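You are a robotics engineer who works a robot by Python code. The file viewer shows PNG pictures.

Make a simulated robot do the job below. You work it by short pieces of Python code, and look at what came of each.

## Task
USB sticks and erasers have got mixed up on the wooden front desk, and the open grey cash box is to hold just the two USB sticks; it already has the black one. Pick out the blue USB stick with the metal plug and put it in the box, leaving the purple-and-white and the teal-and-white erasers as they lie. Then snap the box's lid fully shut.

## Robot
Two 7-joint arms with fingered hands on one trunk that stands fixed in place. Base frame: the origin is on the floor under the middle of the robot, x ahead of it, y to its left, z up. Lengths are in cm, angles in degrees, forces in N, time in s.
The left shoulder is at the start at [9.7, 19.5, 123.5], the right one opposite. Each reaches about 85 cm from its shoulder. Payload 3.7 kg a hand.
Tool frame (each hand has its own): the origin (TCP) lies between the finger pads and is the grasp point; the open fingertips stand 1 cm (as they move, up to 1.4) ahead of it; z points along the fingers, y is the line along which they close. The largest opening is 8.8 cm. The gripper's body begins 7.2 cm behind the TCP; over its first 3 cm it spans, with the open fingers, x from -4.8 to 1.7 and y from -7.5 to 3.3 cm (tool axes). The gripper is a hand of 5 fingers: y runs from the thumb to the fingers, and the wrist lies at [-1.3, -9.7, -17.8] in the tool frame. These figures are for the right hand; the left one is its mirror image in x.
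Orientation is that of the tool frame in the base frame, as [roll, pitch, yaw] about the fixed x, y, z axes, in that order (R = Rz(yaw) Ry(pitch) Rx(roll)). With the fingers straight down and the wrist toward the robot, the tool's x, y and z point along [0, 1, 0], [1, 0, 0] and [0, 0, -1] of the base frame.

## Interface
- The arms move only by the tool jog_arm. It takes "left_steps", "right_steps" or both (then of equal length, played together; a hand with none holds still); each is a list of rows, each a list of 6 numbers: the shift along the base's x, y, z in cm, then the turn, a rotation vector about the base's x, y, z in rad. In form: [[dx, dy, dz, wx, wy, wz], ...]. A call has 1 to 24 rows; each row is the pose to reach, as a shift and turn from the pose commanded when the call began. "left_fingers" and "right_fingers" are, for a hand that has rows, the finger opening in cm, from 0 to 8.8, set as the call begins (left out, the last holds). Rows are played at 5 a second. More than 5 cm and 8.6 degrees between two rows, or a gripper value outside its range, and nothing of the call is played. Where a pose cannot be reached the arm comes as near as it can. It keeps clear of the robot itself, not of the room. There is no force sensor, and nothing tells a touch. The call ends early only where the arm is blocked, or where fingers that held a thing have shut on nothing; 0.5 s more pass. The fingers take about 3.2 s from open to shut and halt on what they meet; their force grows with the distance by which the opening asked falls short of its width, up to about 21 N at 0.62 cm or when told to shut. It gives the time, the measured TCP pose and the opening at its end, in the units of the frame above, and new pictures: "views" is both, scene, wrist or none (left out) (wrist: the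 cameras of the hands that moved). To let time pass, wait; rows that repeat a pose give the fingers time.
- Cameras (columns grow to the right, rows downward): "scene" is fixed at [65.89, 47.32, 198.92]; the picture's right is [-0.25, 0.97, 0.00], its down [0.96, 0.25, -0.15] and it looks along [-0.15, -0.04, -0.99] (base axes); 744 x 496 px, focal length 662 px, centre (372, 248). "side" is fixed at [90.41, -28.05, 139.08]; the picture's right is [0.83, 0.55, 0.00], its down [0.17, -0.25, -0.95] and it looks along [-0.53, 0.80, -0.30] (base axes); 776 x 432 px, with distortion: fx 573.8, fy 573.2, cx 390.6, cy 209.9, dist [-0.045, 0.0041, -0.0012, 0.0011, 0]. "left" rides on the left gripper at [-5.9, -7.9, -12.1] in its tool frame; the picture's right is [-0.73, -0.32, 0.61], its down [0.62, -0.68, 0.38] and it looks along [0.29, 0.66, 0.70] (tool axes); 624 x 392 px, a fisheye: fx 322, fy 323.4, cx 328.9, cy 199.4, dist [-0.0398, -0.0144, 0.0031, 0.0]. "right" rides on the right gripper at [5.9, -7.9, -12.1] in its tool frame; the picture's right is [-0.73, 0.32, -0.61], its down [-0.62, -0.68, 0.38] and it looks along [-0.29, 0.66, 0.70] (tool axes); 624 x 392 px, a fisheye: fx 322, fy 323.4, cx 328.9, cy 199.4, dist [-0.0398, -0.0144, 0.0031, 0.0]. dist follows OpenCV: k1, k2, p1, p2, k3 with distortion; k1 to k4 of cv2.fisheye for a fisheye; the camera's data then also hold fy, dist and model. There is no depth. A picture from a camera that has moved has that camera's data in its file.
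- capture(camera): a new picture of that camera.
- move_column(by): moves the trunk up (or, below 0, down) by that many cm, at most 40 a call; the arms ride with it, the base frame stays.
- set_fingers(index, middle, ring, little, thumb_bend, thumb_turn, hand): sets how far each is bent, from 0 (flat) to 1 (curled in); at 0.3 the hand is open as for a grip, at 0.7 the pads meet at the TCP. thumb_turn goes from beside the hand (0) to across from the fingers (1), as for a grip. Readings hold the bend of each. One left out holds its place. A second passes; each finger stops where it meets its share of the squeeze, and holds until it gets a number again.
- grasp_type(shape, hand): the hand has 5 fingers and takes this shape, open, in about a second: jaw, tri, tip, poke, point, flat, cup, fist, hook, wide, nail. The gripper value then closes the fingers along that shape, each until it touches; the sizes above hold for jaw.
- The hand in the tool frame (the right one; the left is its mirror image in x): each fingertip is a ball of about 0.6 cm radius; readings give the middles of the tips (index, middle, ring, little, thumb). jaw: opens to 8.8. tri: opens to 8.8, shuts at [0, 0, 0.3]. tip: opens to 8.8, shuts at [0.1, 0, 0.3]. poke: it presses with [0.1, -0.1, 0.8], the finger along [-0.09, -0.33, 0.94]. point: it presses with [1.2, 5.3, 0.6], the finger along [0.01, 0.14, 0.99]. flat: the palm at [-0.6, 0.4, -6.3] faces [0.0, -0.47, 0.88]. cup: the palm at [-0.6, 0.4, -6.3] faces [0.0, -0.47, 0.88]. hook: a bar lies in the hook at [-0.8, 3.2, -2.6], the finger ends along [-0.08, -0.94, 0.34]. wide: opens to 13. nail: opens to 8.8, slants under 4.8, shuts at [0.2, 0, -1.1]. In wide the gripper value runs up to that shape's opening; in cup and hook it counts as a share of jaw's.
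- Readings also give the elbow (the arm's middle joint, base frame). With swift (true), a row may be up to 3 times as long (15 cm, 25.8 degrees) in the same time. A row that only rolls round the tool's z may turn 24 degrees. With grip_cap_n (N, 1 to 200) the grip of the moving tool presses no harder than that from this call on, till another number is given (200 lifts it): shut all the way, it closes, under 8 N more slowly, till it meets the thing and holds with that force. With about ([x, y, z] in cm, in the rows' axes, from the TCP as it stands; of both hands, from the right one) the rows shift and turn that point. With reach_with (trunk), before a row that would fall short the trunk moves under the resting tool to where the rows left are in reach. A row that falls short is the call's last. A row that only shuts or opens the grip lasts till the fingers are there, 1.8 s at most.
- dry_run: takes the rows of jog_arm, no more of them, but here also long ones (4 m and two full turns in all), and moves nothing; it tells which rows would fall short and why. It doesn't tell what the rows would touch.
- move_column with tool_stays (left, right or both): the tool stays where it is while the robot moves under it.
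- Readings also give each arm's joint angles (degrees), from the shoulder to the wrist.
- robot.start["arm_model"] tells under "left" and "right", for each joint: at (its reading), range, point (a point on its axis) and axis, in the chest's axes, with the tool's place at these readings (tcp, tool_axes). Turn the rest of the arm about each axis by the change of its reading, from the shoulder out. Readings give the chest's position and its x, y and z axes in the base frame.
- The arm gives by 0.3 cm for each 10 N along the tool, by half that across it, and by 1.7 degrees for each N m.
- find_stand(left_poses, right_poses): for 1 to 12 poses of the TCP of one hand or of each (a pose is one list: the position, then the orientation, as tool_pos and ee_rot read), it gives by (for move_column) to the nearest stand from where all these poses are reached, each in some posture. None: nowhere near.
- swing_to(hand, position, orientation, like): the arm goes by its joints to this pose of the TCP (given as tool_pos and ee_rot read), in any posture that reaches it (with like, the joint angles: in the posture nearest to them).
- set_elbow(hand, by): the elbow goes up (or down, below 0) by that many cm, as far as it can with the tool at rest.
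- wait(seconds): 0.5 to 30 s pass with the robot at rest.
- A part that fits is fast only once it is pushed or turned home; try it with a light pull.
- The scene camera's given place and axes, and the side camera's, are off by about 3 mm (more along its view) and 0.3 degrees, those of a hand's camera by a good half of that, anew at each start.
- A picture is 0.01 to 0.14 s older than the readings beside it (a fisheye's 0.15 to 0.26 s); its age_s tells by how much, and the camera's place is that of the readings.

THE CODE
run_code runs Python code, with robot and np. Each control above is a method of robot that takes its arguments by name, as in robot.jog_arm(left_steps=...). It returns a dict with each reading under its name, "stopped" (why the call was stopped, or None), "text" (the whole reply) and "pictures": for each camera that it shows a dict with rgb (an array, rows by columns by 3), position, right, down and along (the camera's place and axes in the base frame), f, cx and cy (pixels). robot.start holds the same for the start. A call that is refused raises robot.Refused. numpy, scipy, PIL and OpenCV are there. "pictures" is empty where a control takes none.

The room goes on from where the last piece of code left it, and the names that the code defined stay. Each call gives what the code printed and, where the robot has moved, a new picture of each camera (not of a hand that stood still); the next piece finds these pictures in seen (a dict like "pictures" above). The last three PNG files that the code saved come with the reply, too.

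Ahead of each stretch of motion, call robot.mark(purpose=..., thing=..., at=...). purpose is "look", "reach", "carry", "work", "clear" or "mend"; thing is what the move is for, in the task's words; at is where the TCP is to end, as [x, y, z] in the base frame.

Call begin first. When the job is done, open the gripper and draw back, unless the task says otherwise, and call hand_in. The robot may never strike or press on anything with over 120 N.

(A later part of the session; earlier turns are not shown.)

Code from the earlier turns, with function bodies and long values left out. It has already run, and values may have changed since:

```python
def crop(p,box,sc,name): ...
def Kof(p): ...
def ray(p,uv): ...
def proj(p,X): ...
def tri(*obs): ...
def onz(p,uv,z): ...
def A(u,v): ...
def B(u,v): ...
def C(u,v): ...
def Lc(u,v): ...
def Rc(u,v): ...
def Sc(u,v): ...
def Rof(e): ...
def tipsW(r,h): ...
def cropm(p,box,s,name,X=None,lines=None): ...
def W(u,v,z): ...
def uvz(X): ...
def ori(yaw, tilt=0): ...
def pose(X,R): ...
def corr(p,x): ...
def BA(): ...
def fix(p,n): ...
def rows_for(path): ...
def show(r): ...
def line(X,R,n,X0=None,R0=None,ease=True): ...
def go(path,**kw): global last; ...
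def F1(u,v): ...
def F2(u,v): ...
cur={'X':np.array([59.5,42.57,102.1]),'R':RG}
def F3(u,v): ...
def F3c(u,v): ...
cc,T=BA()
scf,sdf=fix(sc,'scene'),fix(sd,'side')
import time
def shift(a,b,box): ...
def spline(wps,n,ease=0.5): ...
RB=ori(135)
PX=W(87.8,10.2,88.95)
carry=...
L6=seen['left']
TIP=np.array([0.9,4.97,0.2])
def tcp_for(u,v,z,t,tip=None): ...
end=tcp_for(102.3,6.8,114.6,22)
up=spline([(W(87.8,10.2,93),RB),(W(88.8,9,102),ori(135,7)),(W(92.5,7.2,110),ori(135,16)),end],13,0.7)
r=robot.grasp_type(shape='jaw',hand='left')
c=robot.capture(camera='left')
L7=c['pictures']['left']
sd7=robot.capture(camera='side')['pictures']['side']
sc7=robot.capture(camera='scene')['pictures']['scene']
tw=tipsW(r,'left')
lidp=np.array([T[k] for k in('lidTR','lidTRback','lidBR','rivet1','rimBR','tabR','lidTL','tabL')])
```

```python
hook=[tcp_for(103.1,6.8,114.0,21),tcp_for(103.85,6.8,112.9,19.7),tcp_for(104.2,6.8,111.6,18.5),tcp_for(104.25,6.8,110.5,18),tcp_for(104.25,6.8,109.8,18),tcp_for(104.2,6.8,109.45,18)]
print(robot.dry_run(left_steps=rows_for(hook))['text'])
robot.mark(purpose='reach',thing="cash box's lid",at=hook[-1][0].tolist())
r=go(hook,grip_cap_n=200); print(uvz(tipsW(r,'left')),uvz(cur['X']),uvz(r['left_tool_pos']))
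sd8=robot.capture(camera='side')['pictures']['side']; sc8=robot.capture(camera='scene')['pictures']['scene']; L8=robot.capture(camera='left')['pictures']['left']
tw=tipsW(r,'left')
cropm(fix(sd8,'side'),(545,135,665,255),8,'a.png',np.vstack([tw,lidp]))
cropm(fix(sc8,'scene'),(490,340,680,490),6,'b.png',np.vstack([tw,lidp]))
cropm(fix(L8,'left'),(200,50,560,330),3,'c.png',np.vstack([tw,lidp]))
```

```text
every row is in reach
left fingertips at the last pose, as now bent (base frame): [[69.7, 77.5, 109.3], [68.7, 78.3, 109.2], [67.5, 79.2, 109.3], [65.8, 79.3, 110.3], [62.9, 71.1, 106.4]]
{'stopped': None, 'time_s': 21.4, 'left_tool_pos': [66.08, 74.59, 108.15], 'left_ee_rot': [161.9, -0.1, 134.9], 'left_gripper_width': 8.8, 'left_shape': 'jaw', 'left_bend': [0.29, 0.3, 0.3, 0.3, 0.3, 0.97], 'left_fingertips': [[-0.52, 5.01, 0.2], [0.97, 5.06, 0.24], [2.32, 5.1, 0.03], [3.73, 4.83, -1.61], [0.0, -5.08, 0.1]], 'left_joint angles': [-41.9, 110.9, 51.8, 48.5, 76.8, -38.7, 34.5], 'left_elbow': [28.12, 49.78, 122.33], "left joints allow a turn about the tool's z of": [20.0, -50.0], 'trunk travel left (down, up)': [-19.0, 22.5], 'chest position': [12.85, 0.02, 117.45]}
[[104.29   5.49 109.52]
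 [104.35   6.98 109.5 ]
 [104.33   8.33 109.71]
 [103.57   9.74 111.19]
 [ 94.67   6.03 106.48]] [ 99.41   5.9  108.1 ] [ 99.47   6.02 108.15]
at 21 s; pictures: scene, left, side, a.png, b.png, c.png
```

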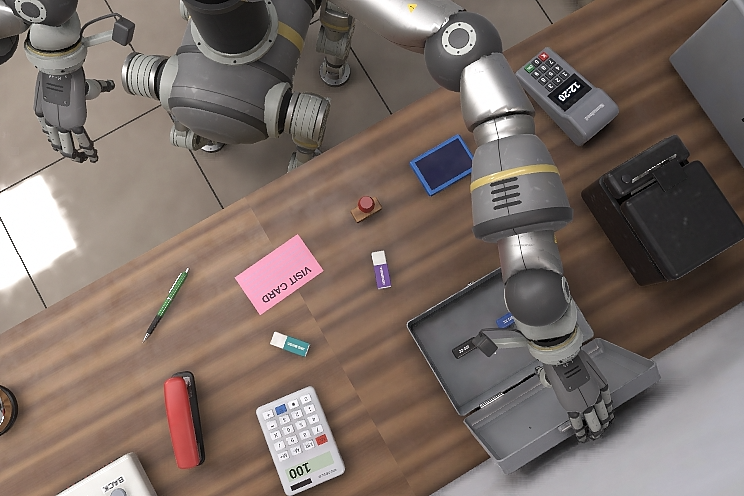

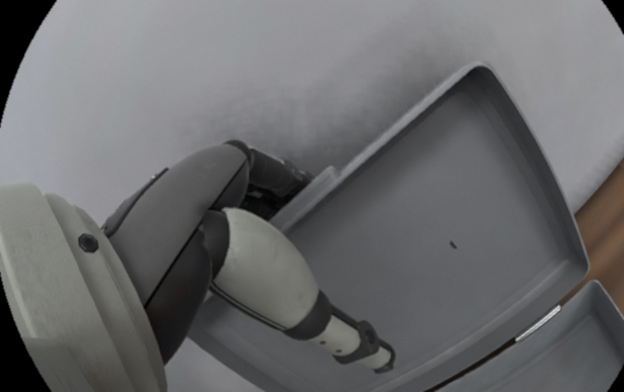

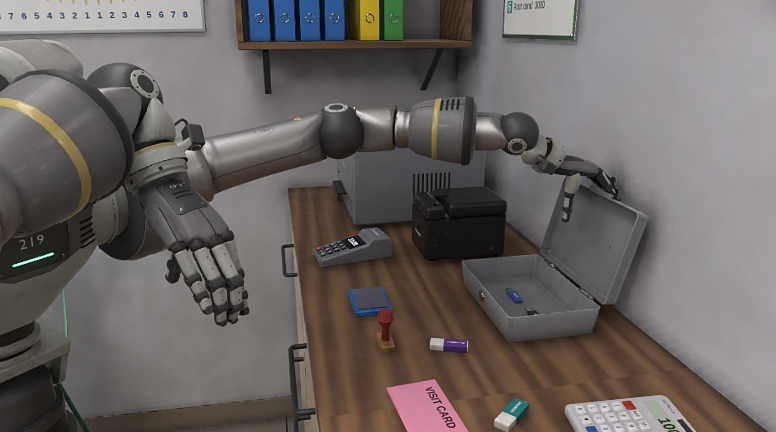

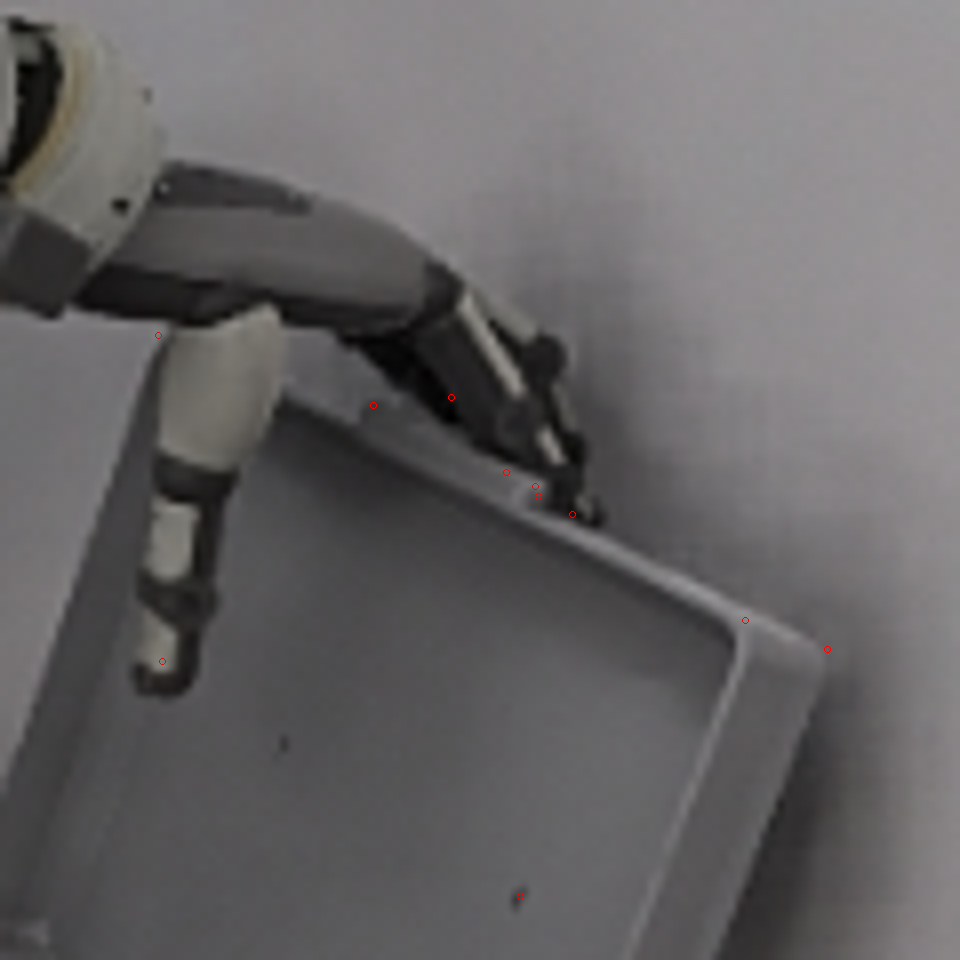

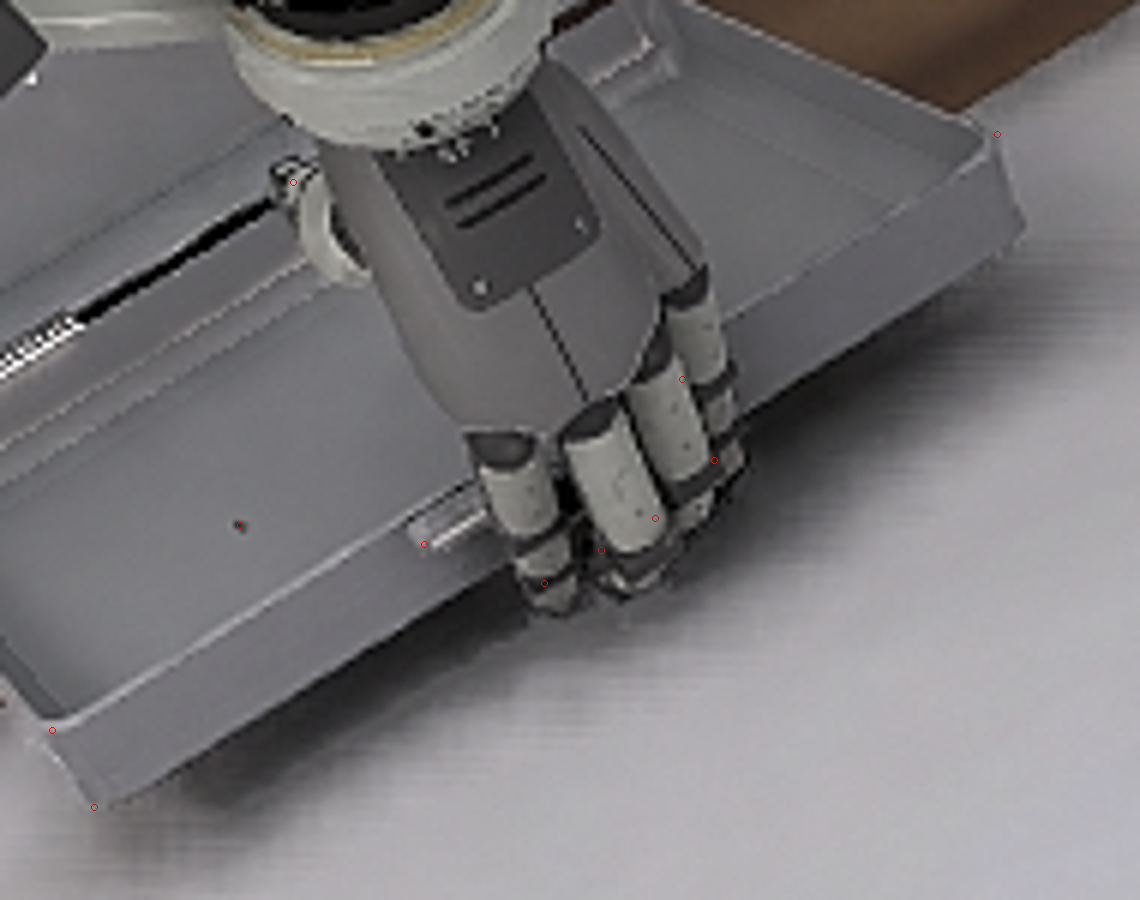

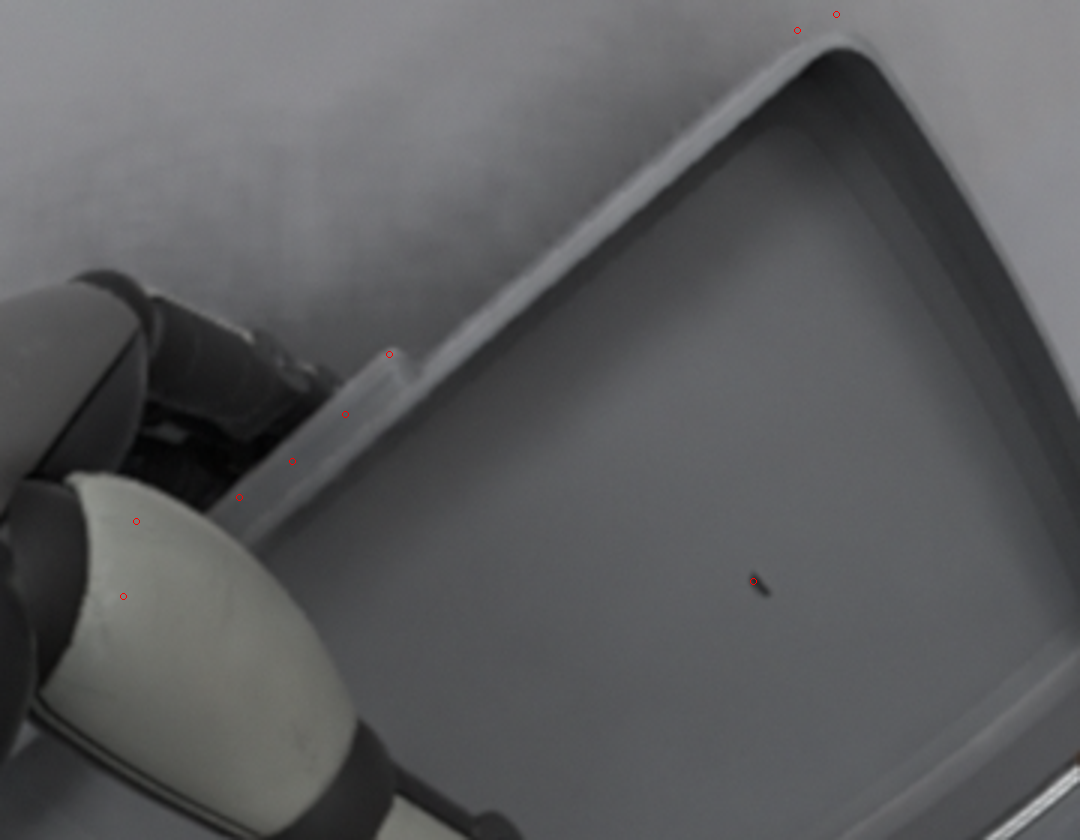

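```python
HU,HZ=96.75,94.2
def tipoff(w):
    y=w/2+0.6; return np.array([0.9,y,0.78-0.107*(y-2.72)**2])
def arc(phi,rad,t,w):
    return tcp_for(HU-rad*np.cos(np.radians(phi)),6.8,HZ+rad*np.sin(np.radians(phi)),t,tipoff(w))
phis=[114,111,107.5,103.5,99,94.5,90,85.5,81,77,73.5,71]
pull=[]
for i,ph in enumerate(phis):
    w=max(4.6,8.8-0.55*(i+1))
    pull.append(arc(ph,np.interp(ph,[71,86,101,111,116],[15.9,16.25,16.4,16.7,16.95]),np.interp(ph,[71,95,116],[26,19.5,18]),w))
print(np.array([uvz(x) for x,_ in pull]))
print(robot.dry_run(left_steps=rows_for(pull))['text'])
robot.mark(purpose='work',thing="cash box's lid",at=pull[-1][0].tolist())
r=go(pull,left_fingers=4.6); print(uvz(tipsW(r,'left')),uvz(cur['X']),uvz(r['left_tool_pos']))
def lidpt(th,a,n,v):
    th=np.radians(th); return W(HU-a*np.cos(th)+n*np.sin(th),v,HZ+a*np.sin(th)+n*np.cos(th))
def lidlines(th): return [np.array([lidpt(th,a,n,v) for a,v in[(0.3,-5.6),(16.9,-5.6),(16.9,19.2),(0.3,19.2),(0.3,-5.6)]]) for n in(0,2.5)]
sd9=robot.capture(camera='side')['pictures']['side']
cropm(fix(sd9,'side'),(440,130,660,360),5,'a.png',tipsW(r,'left'),lidlines(60))
```

```text
[[ 99.     5.9  108.45]
 [ 98.37   5.9  108.83]
 [ 97.61   5.9  109.22]
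 [ 96.7    5.9  109.55]
 [ 95.66   5.9  109.84]
 [ 94.63   5.9  110.05]
 [ 93.6    5.9  110.11]
 [ 92.5    5.9  110.02]
 [ 91.26   5.9  109.7 ]
 [ 90.18   5.9  109.34]
 [ 89.26   5.9  108.96]
 [ 88.63   5.9  108.66]]
every row is in reach
left fingertips at the last pose, as now bent (base frame): [[62.1, 69.7, 110.7], [61.1, 70.7, 110.6], [60.1, 71.7, 110.9], [58.4, 72.0, 112.2], [55.4, 63.7, 106.4]]
{'stopped': None, 'time_s': 24.3, 'left_tool_pos': [58.5, 66.82, 108.59], 'left_ee_rot': [153.8, 0.0, 135.2], 'left_gripper_width': 4.66, 'left_shape': 'jaw', 'left_bend': [0.49, 0.49, 0.49, 0.49, 0.49, 1.0], 'left_fingertips': [[-0.48, 2.87, 0.33], [0.91, 2.94, 0.31], [2.28, 2.88, -0.03], [3.6, 3.1, -0.98], [-0.01, -3.16, 0.21]], 'left_joint angles': [-23.2, 84.8, 52.4, 94.0, 38.1, -57.2, 55.9], 'left_elbow': [15.48, 52.72, 115.25], "left joints allow a turn about the tool's z of": [120.0, -140.0], 'trunk travel left (down, up)': [-19.0, 22.5], 'chest position': [12.88, 0.04, 117.44]}
[[ 91.34   5.41 109.56]
 [ 91.39   6.8  109.61]
 [ 91.18   8.17 109.89]
 [ 90.95   9.49 110.84]
 [ 85.87   5.86 107.01]] [ 88.63   5.9  108.66] [ 88.61   5.88 108.59]
at 24 s; pictures: scene, left, side, a.png
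```

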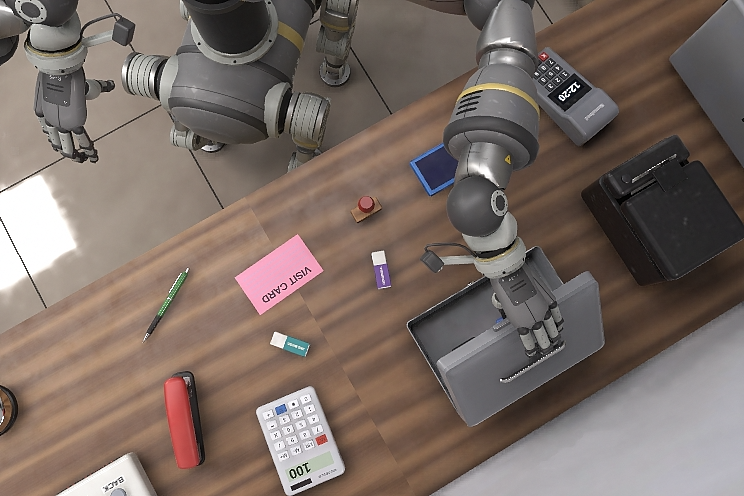

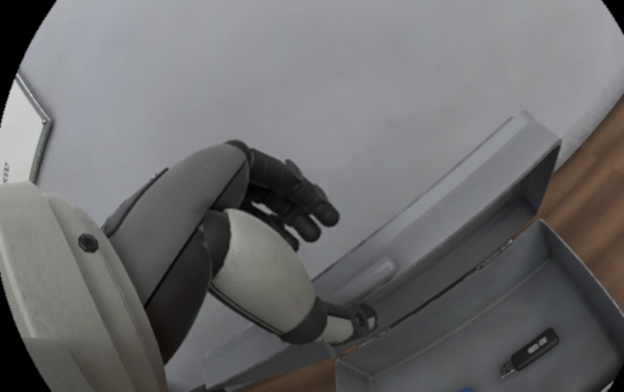

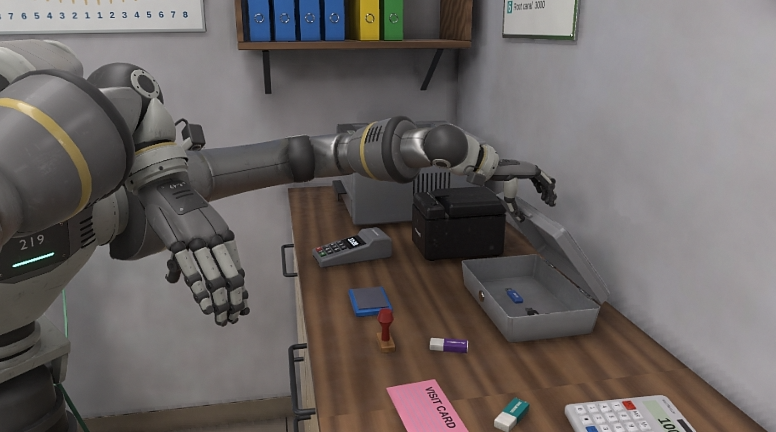

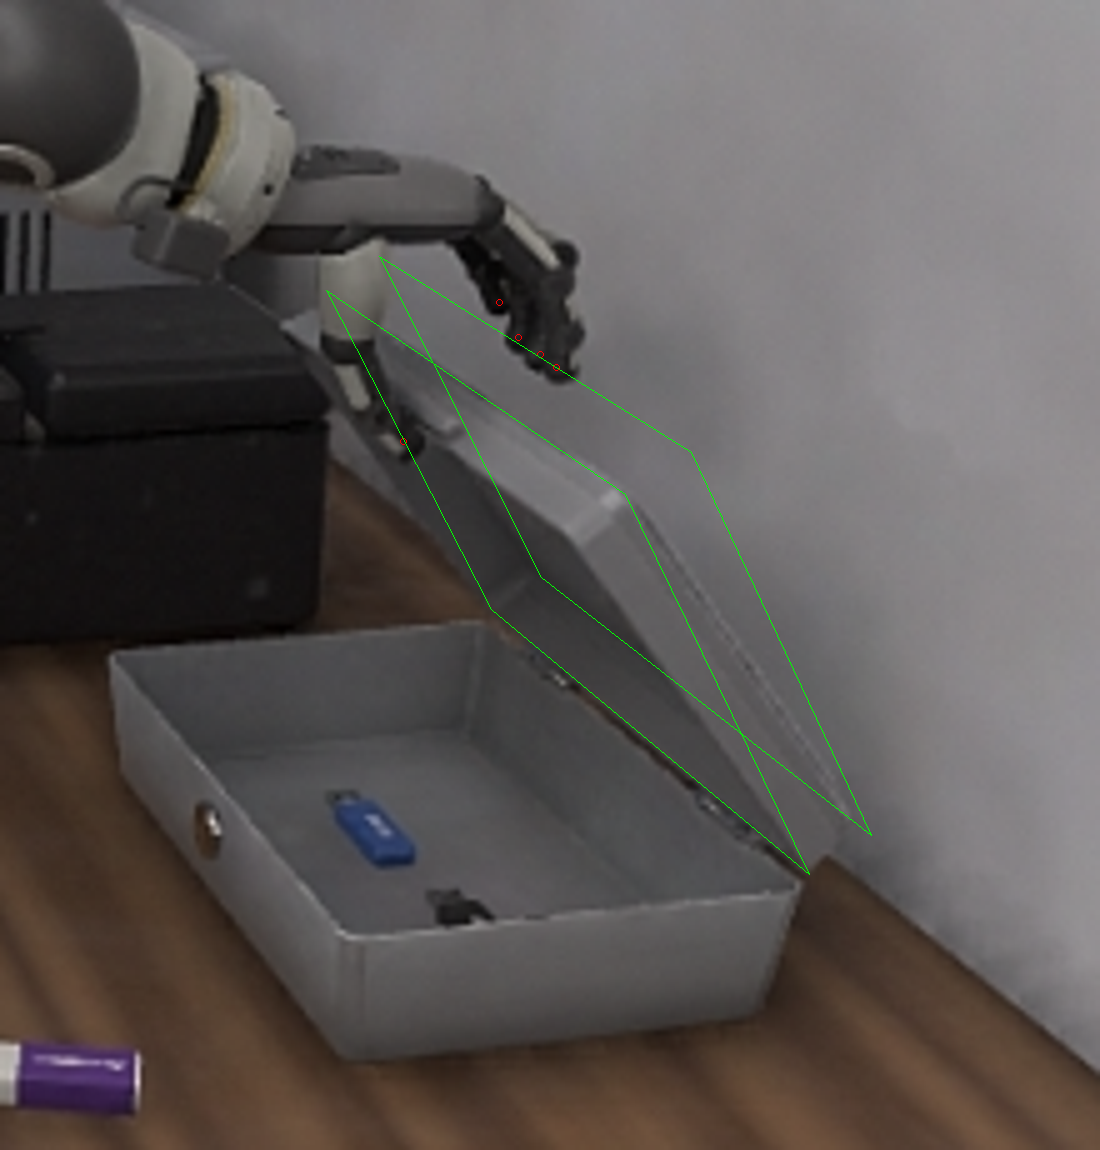

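```python
sc9=seen['scene']; L9=seen['left']
cropm(fix(sc9,'scene'),(400,240,620,440),6,'a.png',[lidpt(52,a,2.85,v) for a in(8.7,11,13,15) for v in(1.55,11.96)],lidlines(52))
cropm(fix(L9,'left'),(200,90,624,392),3,'b.png',tipsW(r,'left'),lidlines(52))
TH=np.array(r['left_fingertips'][4]); FM=np.array(r['left_fingertips'][1])
def tharc(phi,rad,t): return tcp_for(HU-rad*np.cos(np.radians(phi)),5.9,HZ+rad*np.sin(np.radians(phi)),t,TH)
ph=[48,45,41,36.5,32,27.5,23,18.5,14.5,11,8,6,4.7]
low=[tharc(p,np.interp(p,[4.7,10,40,50],[16.9,16.65,16.65,16.8]),np.interp(p,[4.7,50],[43,26])) for p in ph]
low+=[tharc(4.0,17.4,43),tharc(3.5,18.0,42),tharc(3.2,18.7,40),tharc(3.0,19.4,36.5),tharc(3.2,19.9,33)]
for X,R in low:
    print(uvz(X+R.apply(TH)),uvz(X+R.apply(FM)),uvz(X+R.apply([1.3,-9.7,-17.8])))
print(robot.dry_run(left_steps=rows_for(low))['text'])
```

```text
[ 85.53   5.9  106.66] [ 91.02   6.82 109.32] [ 71.58   7.21 119.8 ]
[ 84.92   5.9  106.03] [ 90.36   6.82 108.79] [ 70.72   7.21 118.89]
[ 84.17   5.9  105.13] [ 89.54   6.82 108.04] [ 69.64   7.21 117.62]
[ 83.37   5.9  104.1 ] [ 88.64   6.82 107.17] [ 68.47   7.21 116.16]
[ 82.63   5.9  103.02] [ 87.81   6.82 106.24] [ 67.39   7.21 114.63]
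[ 81.98   5.9  101.89] [ 87.07   6.82 105.26] [ 66.4    7.21 113.04]
[ 81.42   5.9  100.71] [ 86.41   6.82 104.22] [ 65.52   7.21 111.4 ]
[80.96  5.9  99.48] [ 85.84   6.82 103.14] [ 64.75   7.21 109.7 ]
[80.63  5.9  98.37] [ 85.41   6.82 102.16] [ 64.16   7.21 108.16]
[80.41  5.9  97.38] [ 85.1    6.82 101.27] [ 63.71   7.21 106.78]
[80.17  5.9  96.53] [ 84.79   6.82 100.52] [ 63.3    7.21 105.61]
[80.    5.9  95.96] [ 84.57   6.82 100.01] [ 63.01   7.21 104.82]
[79.91  5.9  95.58] [84.44  6.82 99.67] [ 62.84   7.21 104.3 ]
[79.39  5.9  95.41] [83.92  6.82 99.5 ] [ 62.33   7.21 104.13]
[78.78  5.9  95.3 ] [83.38  6.82 99.31] [ 61.87   7.21 104.31]
[78.08  5.9  95.24] [82.82  6.82 99.09] [ 61.49   7.21 104.84]
[77.38  5.9  95.22] [82.34  6.82 98.76] [ 61.41   7.21 105.8 ]
[76.88  5.9  95.31] [82.05  6.82 98.55] [ 61.59   7.21 106.85]
every row is in reach
left fingertips at the last pose, as now bent (base frame): [[54.2, 61.8, 98.5], [53.2, 62.8, 98.6], [52.1, 63.7, 98.8], [50.9, 64.3, 99.8], [50.2, 58.5, 95.4]]
at 24 s; pictures: scene, side, a.png, b.png
```

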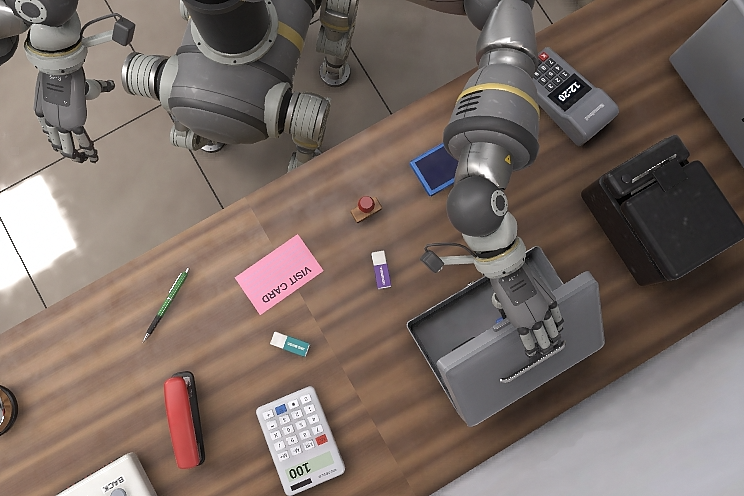

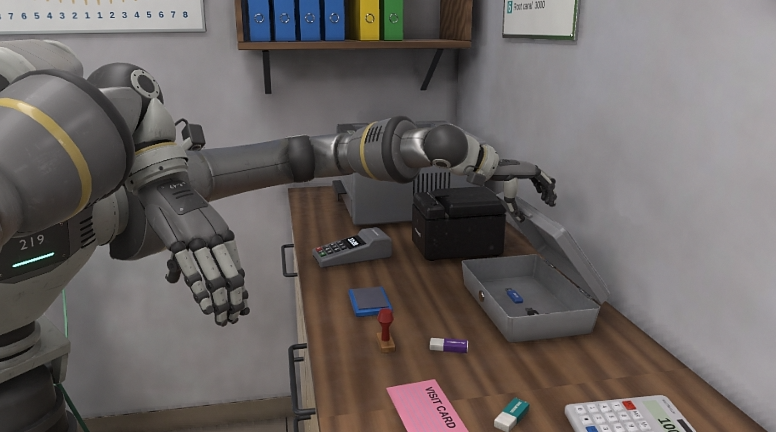

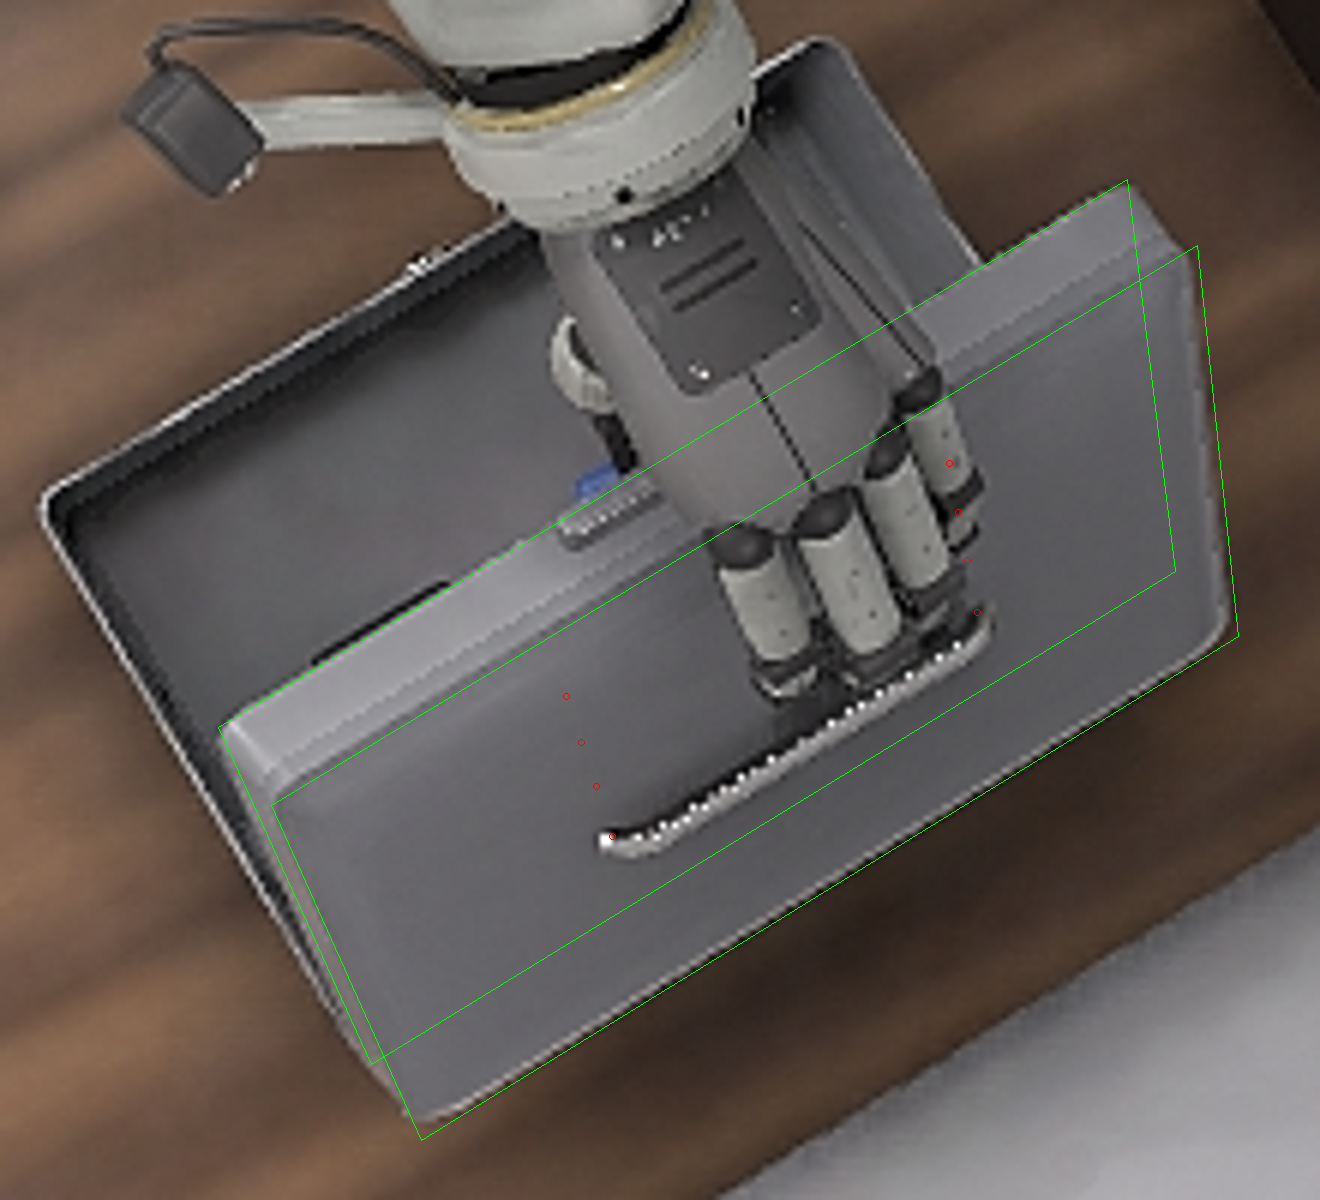

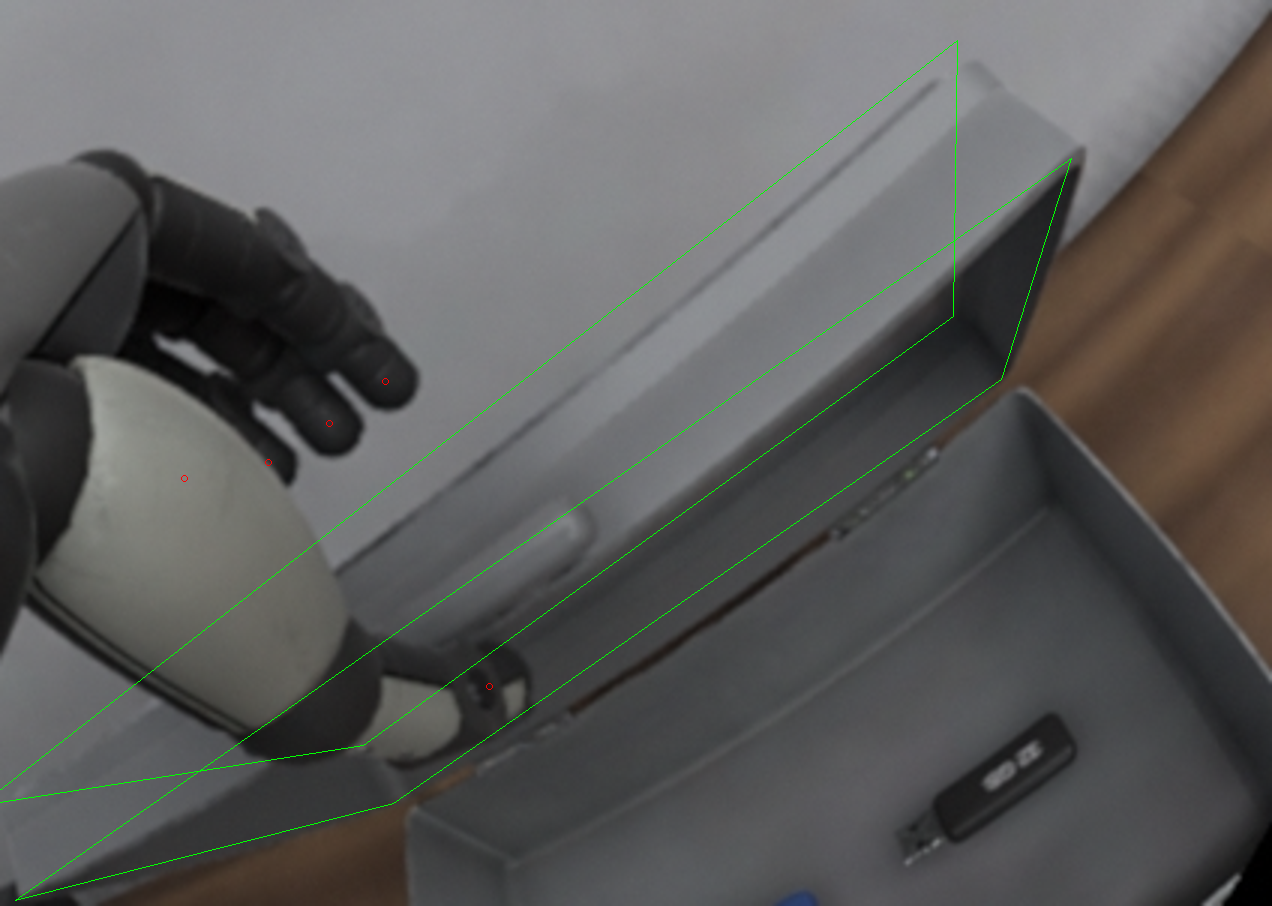

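```python
low=[tharc(p,np.interp(p,[4.7,10,44,50],[16.85,16.55,16.55,16.75]),np.interp(p,[4.7,50],[43,26])) for p in ph]
low+=[tharc(4.0,17.4,43),tharc(3.5,18.0,42),tharc(3.2,18.7,40),tharc(3.0,19.4,36.5),tharc(3.2,19.9,33)]
robot.mark(purpose='work',thing="cash box's lid",at=low[-1][0].tolist())
r=go(low); print(uvz(tipsW(r,'left')),uvz(cur['X']),uvz(r['left_tool_pos']))
sd10=robot.capture(camera='side')['pictures']['side']; L10=robot.capture(camera='left')['pictures']['left']
crop(sd10,(450,220,620,350),8,'a.png')
cropm(fix(L10,'left'),(200,60,624,392),3,'b.png',tipsW(r,'left'))
```

```text
{'stopped': None, 'time_s': 28.2, 'left_tool_pos': [52.1, 60.41, 97.15], 'left_ee_rot': [146.8, -0.1, 135.1], 'left_gripper_width': 4.58, 'left_shape': 'jaw', 'left_bend': [0.49, 0.49, 0.49, 0.49, 0.49, 1.0], 'left_fingertips': [[-0.48, 2.87, 0.33], [0.91, 2.94, 0.31], [2.28, 2.88, -0.03], [3.6, 3.1, -0.98], [-0.05, -2.83, 0.23]], 'left_joint angles': [-31.3, 67.6, 44.2, 116.5, 6.6, -57.1, 78.1], 'left_elbow': [7.98, 51.19, 108.4], "left joints allow a turn about the tool's z of": [40.0, -90.0], 'trunk travel left (down, up)': [-19.0, 22.5], 'chest position': [12.91, 0.03, 117.39]}
[[82.14  5.4  98.44]
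 [82.18  6.79 98.5 ]
 [81.95  8.16 98.76]
 [81.61  9.48 99.67]
 [77.31  5.83 95.41]] [79.42  5.91 97.21] [79.56  5.88 97.15]
at 28 s; pictures: scene, left, side, a.png, b.png
```

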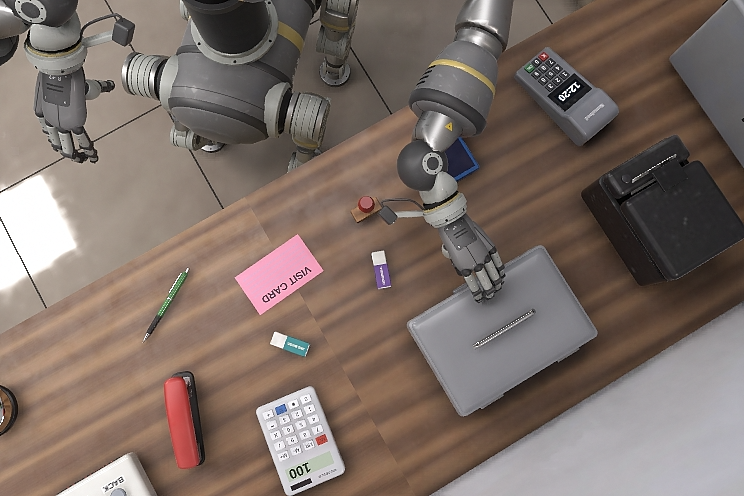

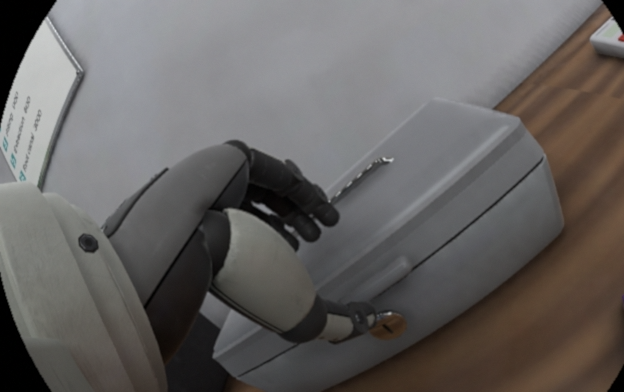

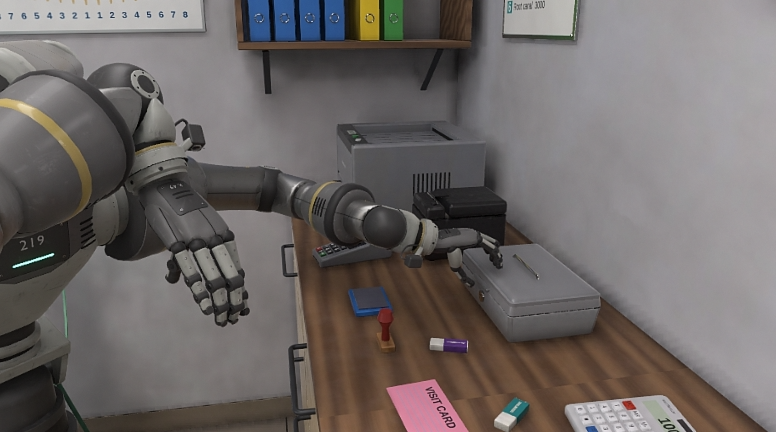

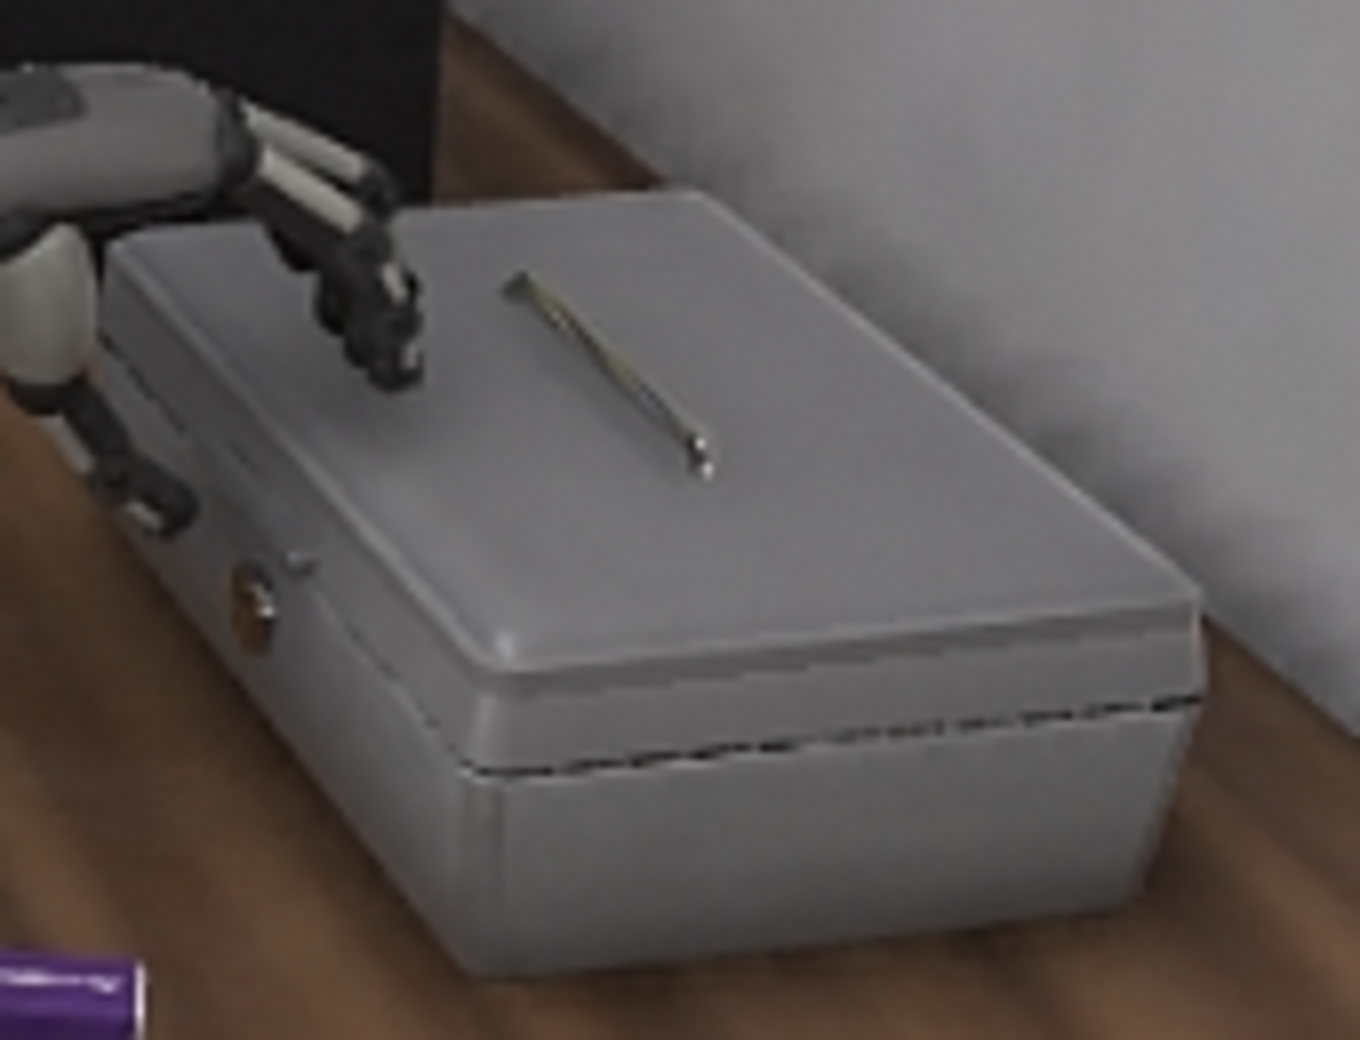

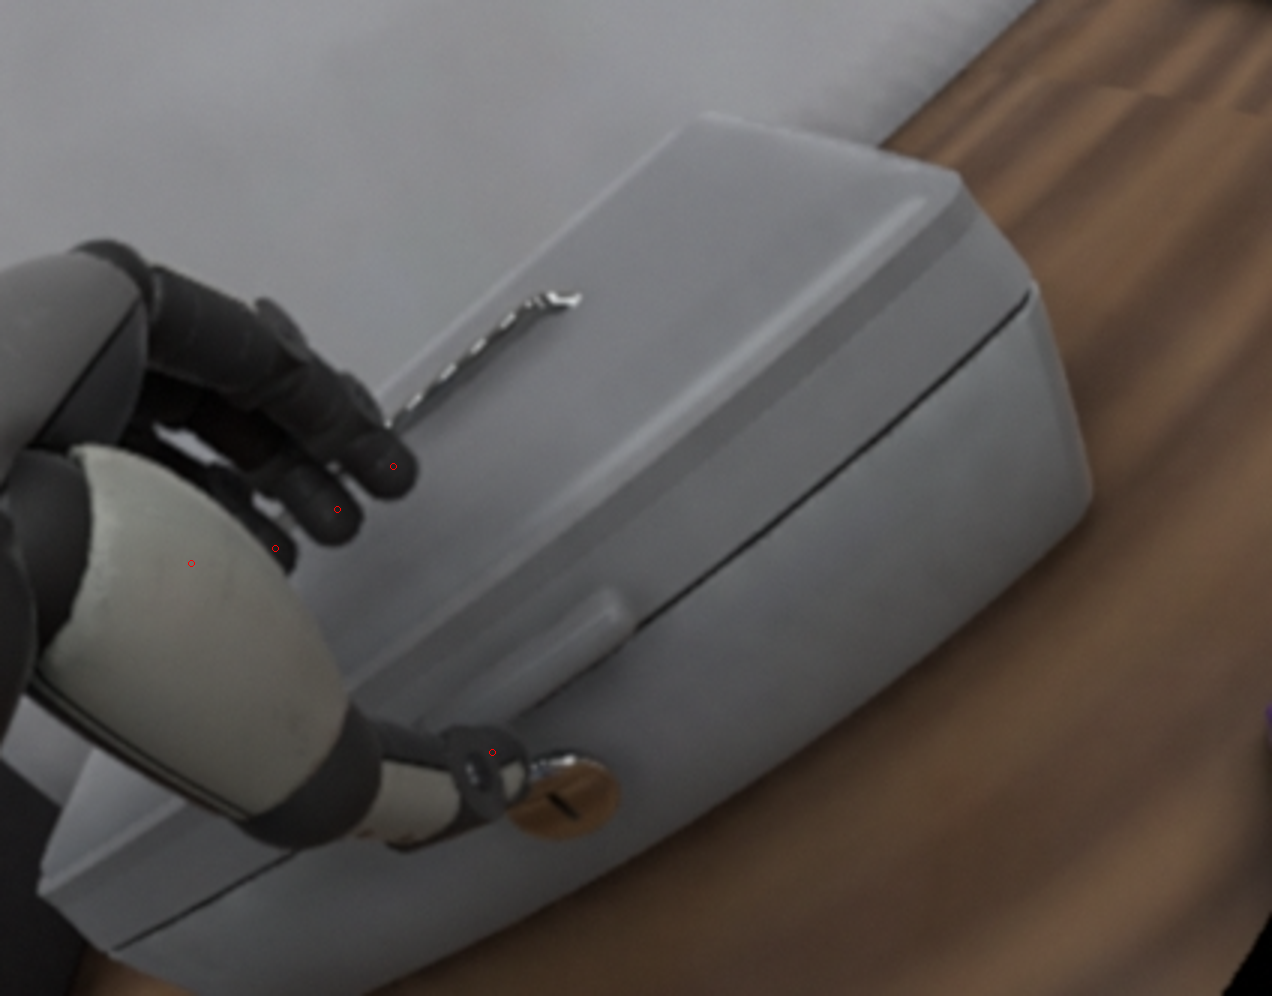

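```python
r10=r; sc10=seen['scene']
X10=cur['X'].copy(); R10=cur['R']
press=[tcp_for(u,6.82,z,t,FM) for u,z,t in[(81.85,97.9,31),(81.7,97.35,29.5),(81.7,96.95,29),(81.7,96.65,29),(81.7,96.45,29)]]
robot.mark(purpose='work',thing="cash box's lid",at=press[-1][0].tolist())
r=go(press); print(uvz(tipsW(r,'left')),uvz(cur['X']),uvz(r['left_tool_pos']))
sd11=robot.capture(camera='side')['pictures']['side']; L11=robot.capture(camera='left')['pictures']['left']
crop(sd11,(450,220,620,350),8,'a.png')
cropm(fix(L11,'left'),(200,60,624,392),3,'b.png',tipsW(r,'left'))
print('lid front',shift(sd10,sd11,(503,296,540,311)),'lid back',shift(sd10,sd11,(580,284,603,303)),'base',shift(sd10,sd11,(495,322,540,346)))
```

```text
NOTE time_s: 29.7
left_tool_pos: [51.78, 59.86, 96.42]
left_ee_rot: [149.4, -0.5, 135.4]
left_gripper_width: 4.88
left_shape: jaw
left_bend: [0.47, 0.46, 0.49, 0.49, 0.49, 1.0]
left_fingertips: [[-0.42, 3.14, 0.43], [1.0, 3.17, 0.17], [2.28, 2.88, -0.03], [3.6, 3.1, -0.98], [0.0, -3.09, 0.21]]
left_joint angles: [-32.7, 68.7, 44.2, 116.2, 9.0, -57.8, 78.1]
left_elbow: [7.96, 51.39, 108.85]
right_tool_pos: [45.59, 5.06, 113.82]
right_ee_rot: [-173.8, 0.1, 90.1]
right_gripper_width: 8.77
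right_shape: jaw
right_bend: [0.3, 0.3, 0.3, 0.3, 0.3, 0.97]
right_fingertips: [[0.46, 4.9, 0.19], [-0.9, 5.0, 0.35], [-2.27, 5.01, -0.02], [-3.57, 4.83, -1.58], [0.03, -4.95, 0.09]]
right_joint angles: [119.8, 13.1, -69.0, 121.4, -99.3, 113.6, -77.3]
right_elbow: [46.86, -24.35, 123.75]
left joints allow a turn about the tool's z of: [40.0, -100.0]
trunk travel left (down, up): [-19.0, 22.5]
chest position: [12.63, -0.11, 117.59]
chest axes: [[0.9451, 0.0005, -0.3269], [0.0, 1.0, 0.0015], [0.3269, -0.0014, 0.9451]]
{'stopped': None, 'time_s': 29.7, 'left_tool_pos': [51.78, 59.86, 96.42], 'left_ee_rot': [149.4, -0.5, 135.4], 'left_gripper_width': 4.88, 'left_shape': 'jaw', 'left_bend': [0.47, 0.46, 0.49, 0.49, 0.49, 1.0], 'left_fingertips': [[-0.42, 3.14, 0.43], [1.0, 3.17, 0.17], [2.28, 2.88, -0.03], [3.6, 3.1, -0.98], [0.0, -3.09, 0.21]], 'left_joint angles': [-32.7, 68.7, 44.2, 116.2, 9.0, -57.8, 78.1], 'left_elbow': [7.96, 51.39, 108.85], "left joints allow a turn about the tool's z of": [40.0, -100.0], 'trunk travel left (down, up)': [-19.0, 22.5], 'chest position': [12.63, -0.11, 117.59]}
[[81.87  5.3  97.64]
 [81.75  6.72 97.9 ]
 [81.39  8.   97.93]
 [81.09  9.31 98.87]
 [76.39  5.71 94.67]] [78.98  5.91 95.3 ] [78.94  5.71 96.42]
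lid front [-0.02 -0.01] lid back [-0.03  0.05] base [0.06 0.01]
at 30 s; pictures: scene, left, side, a.png, b.png
```

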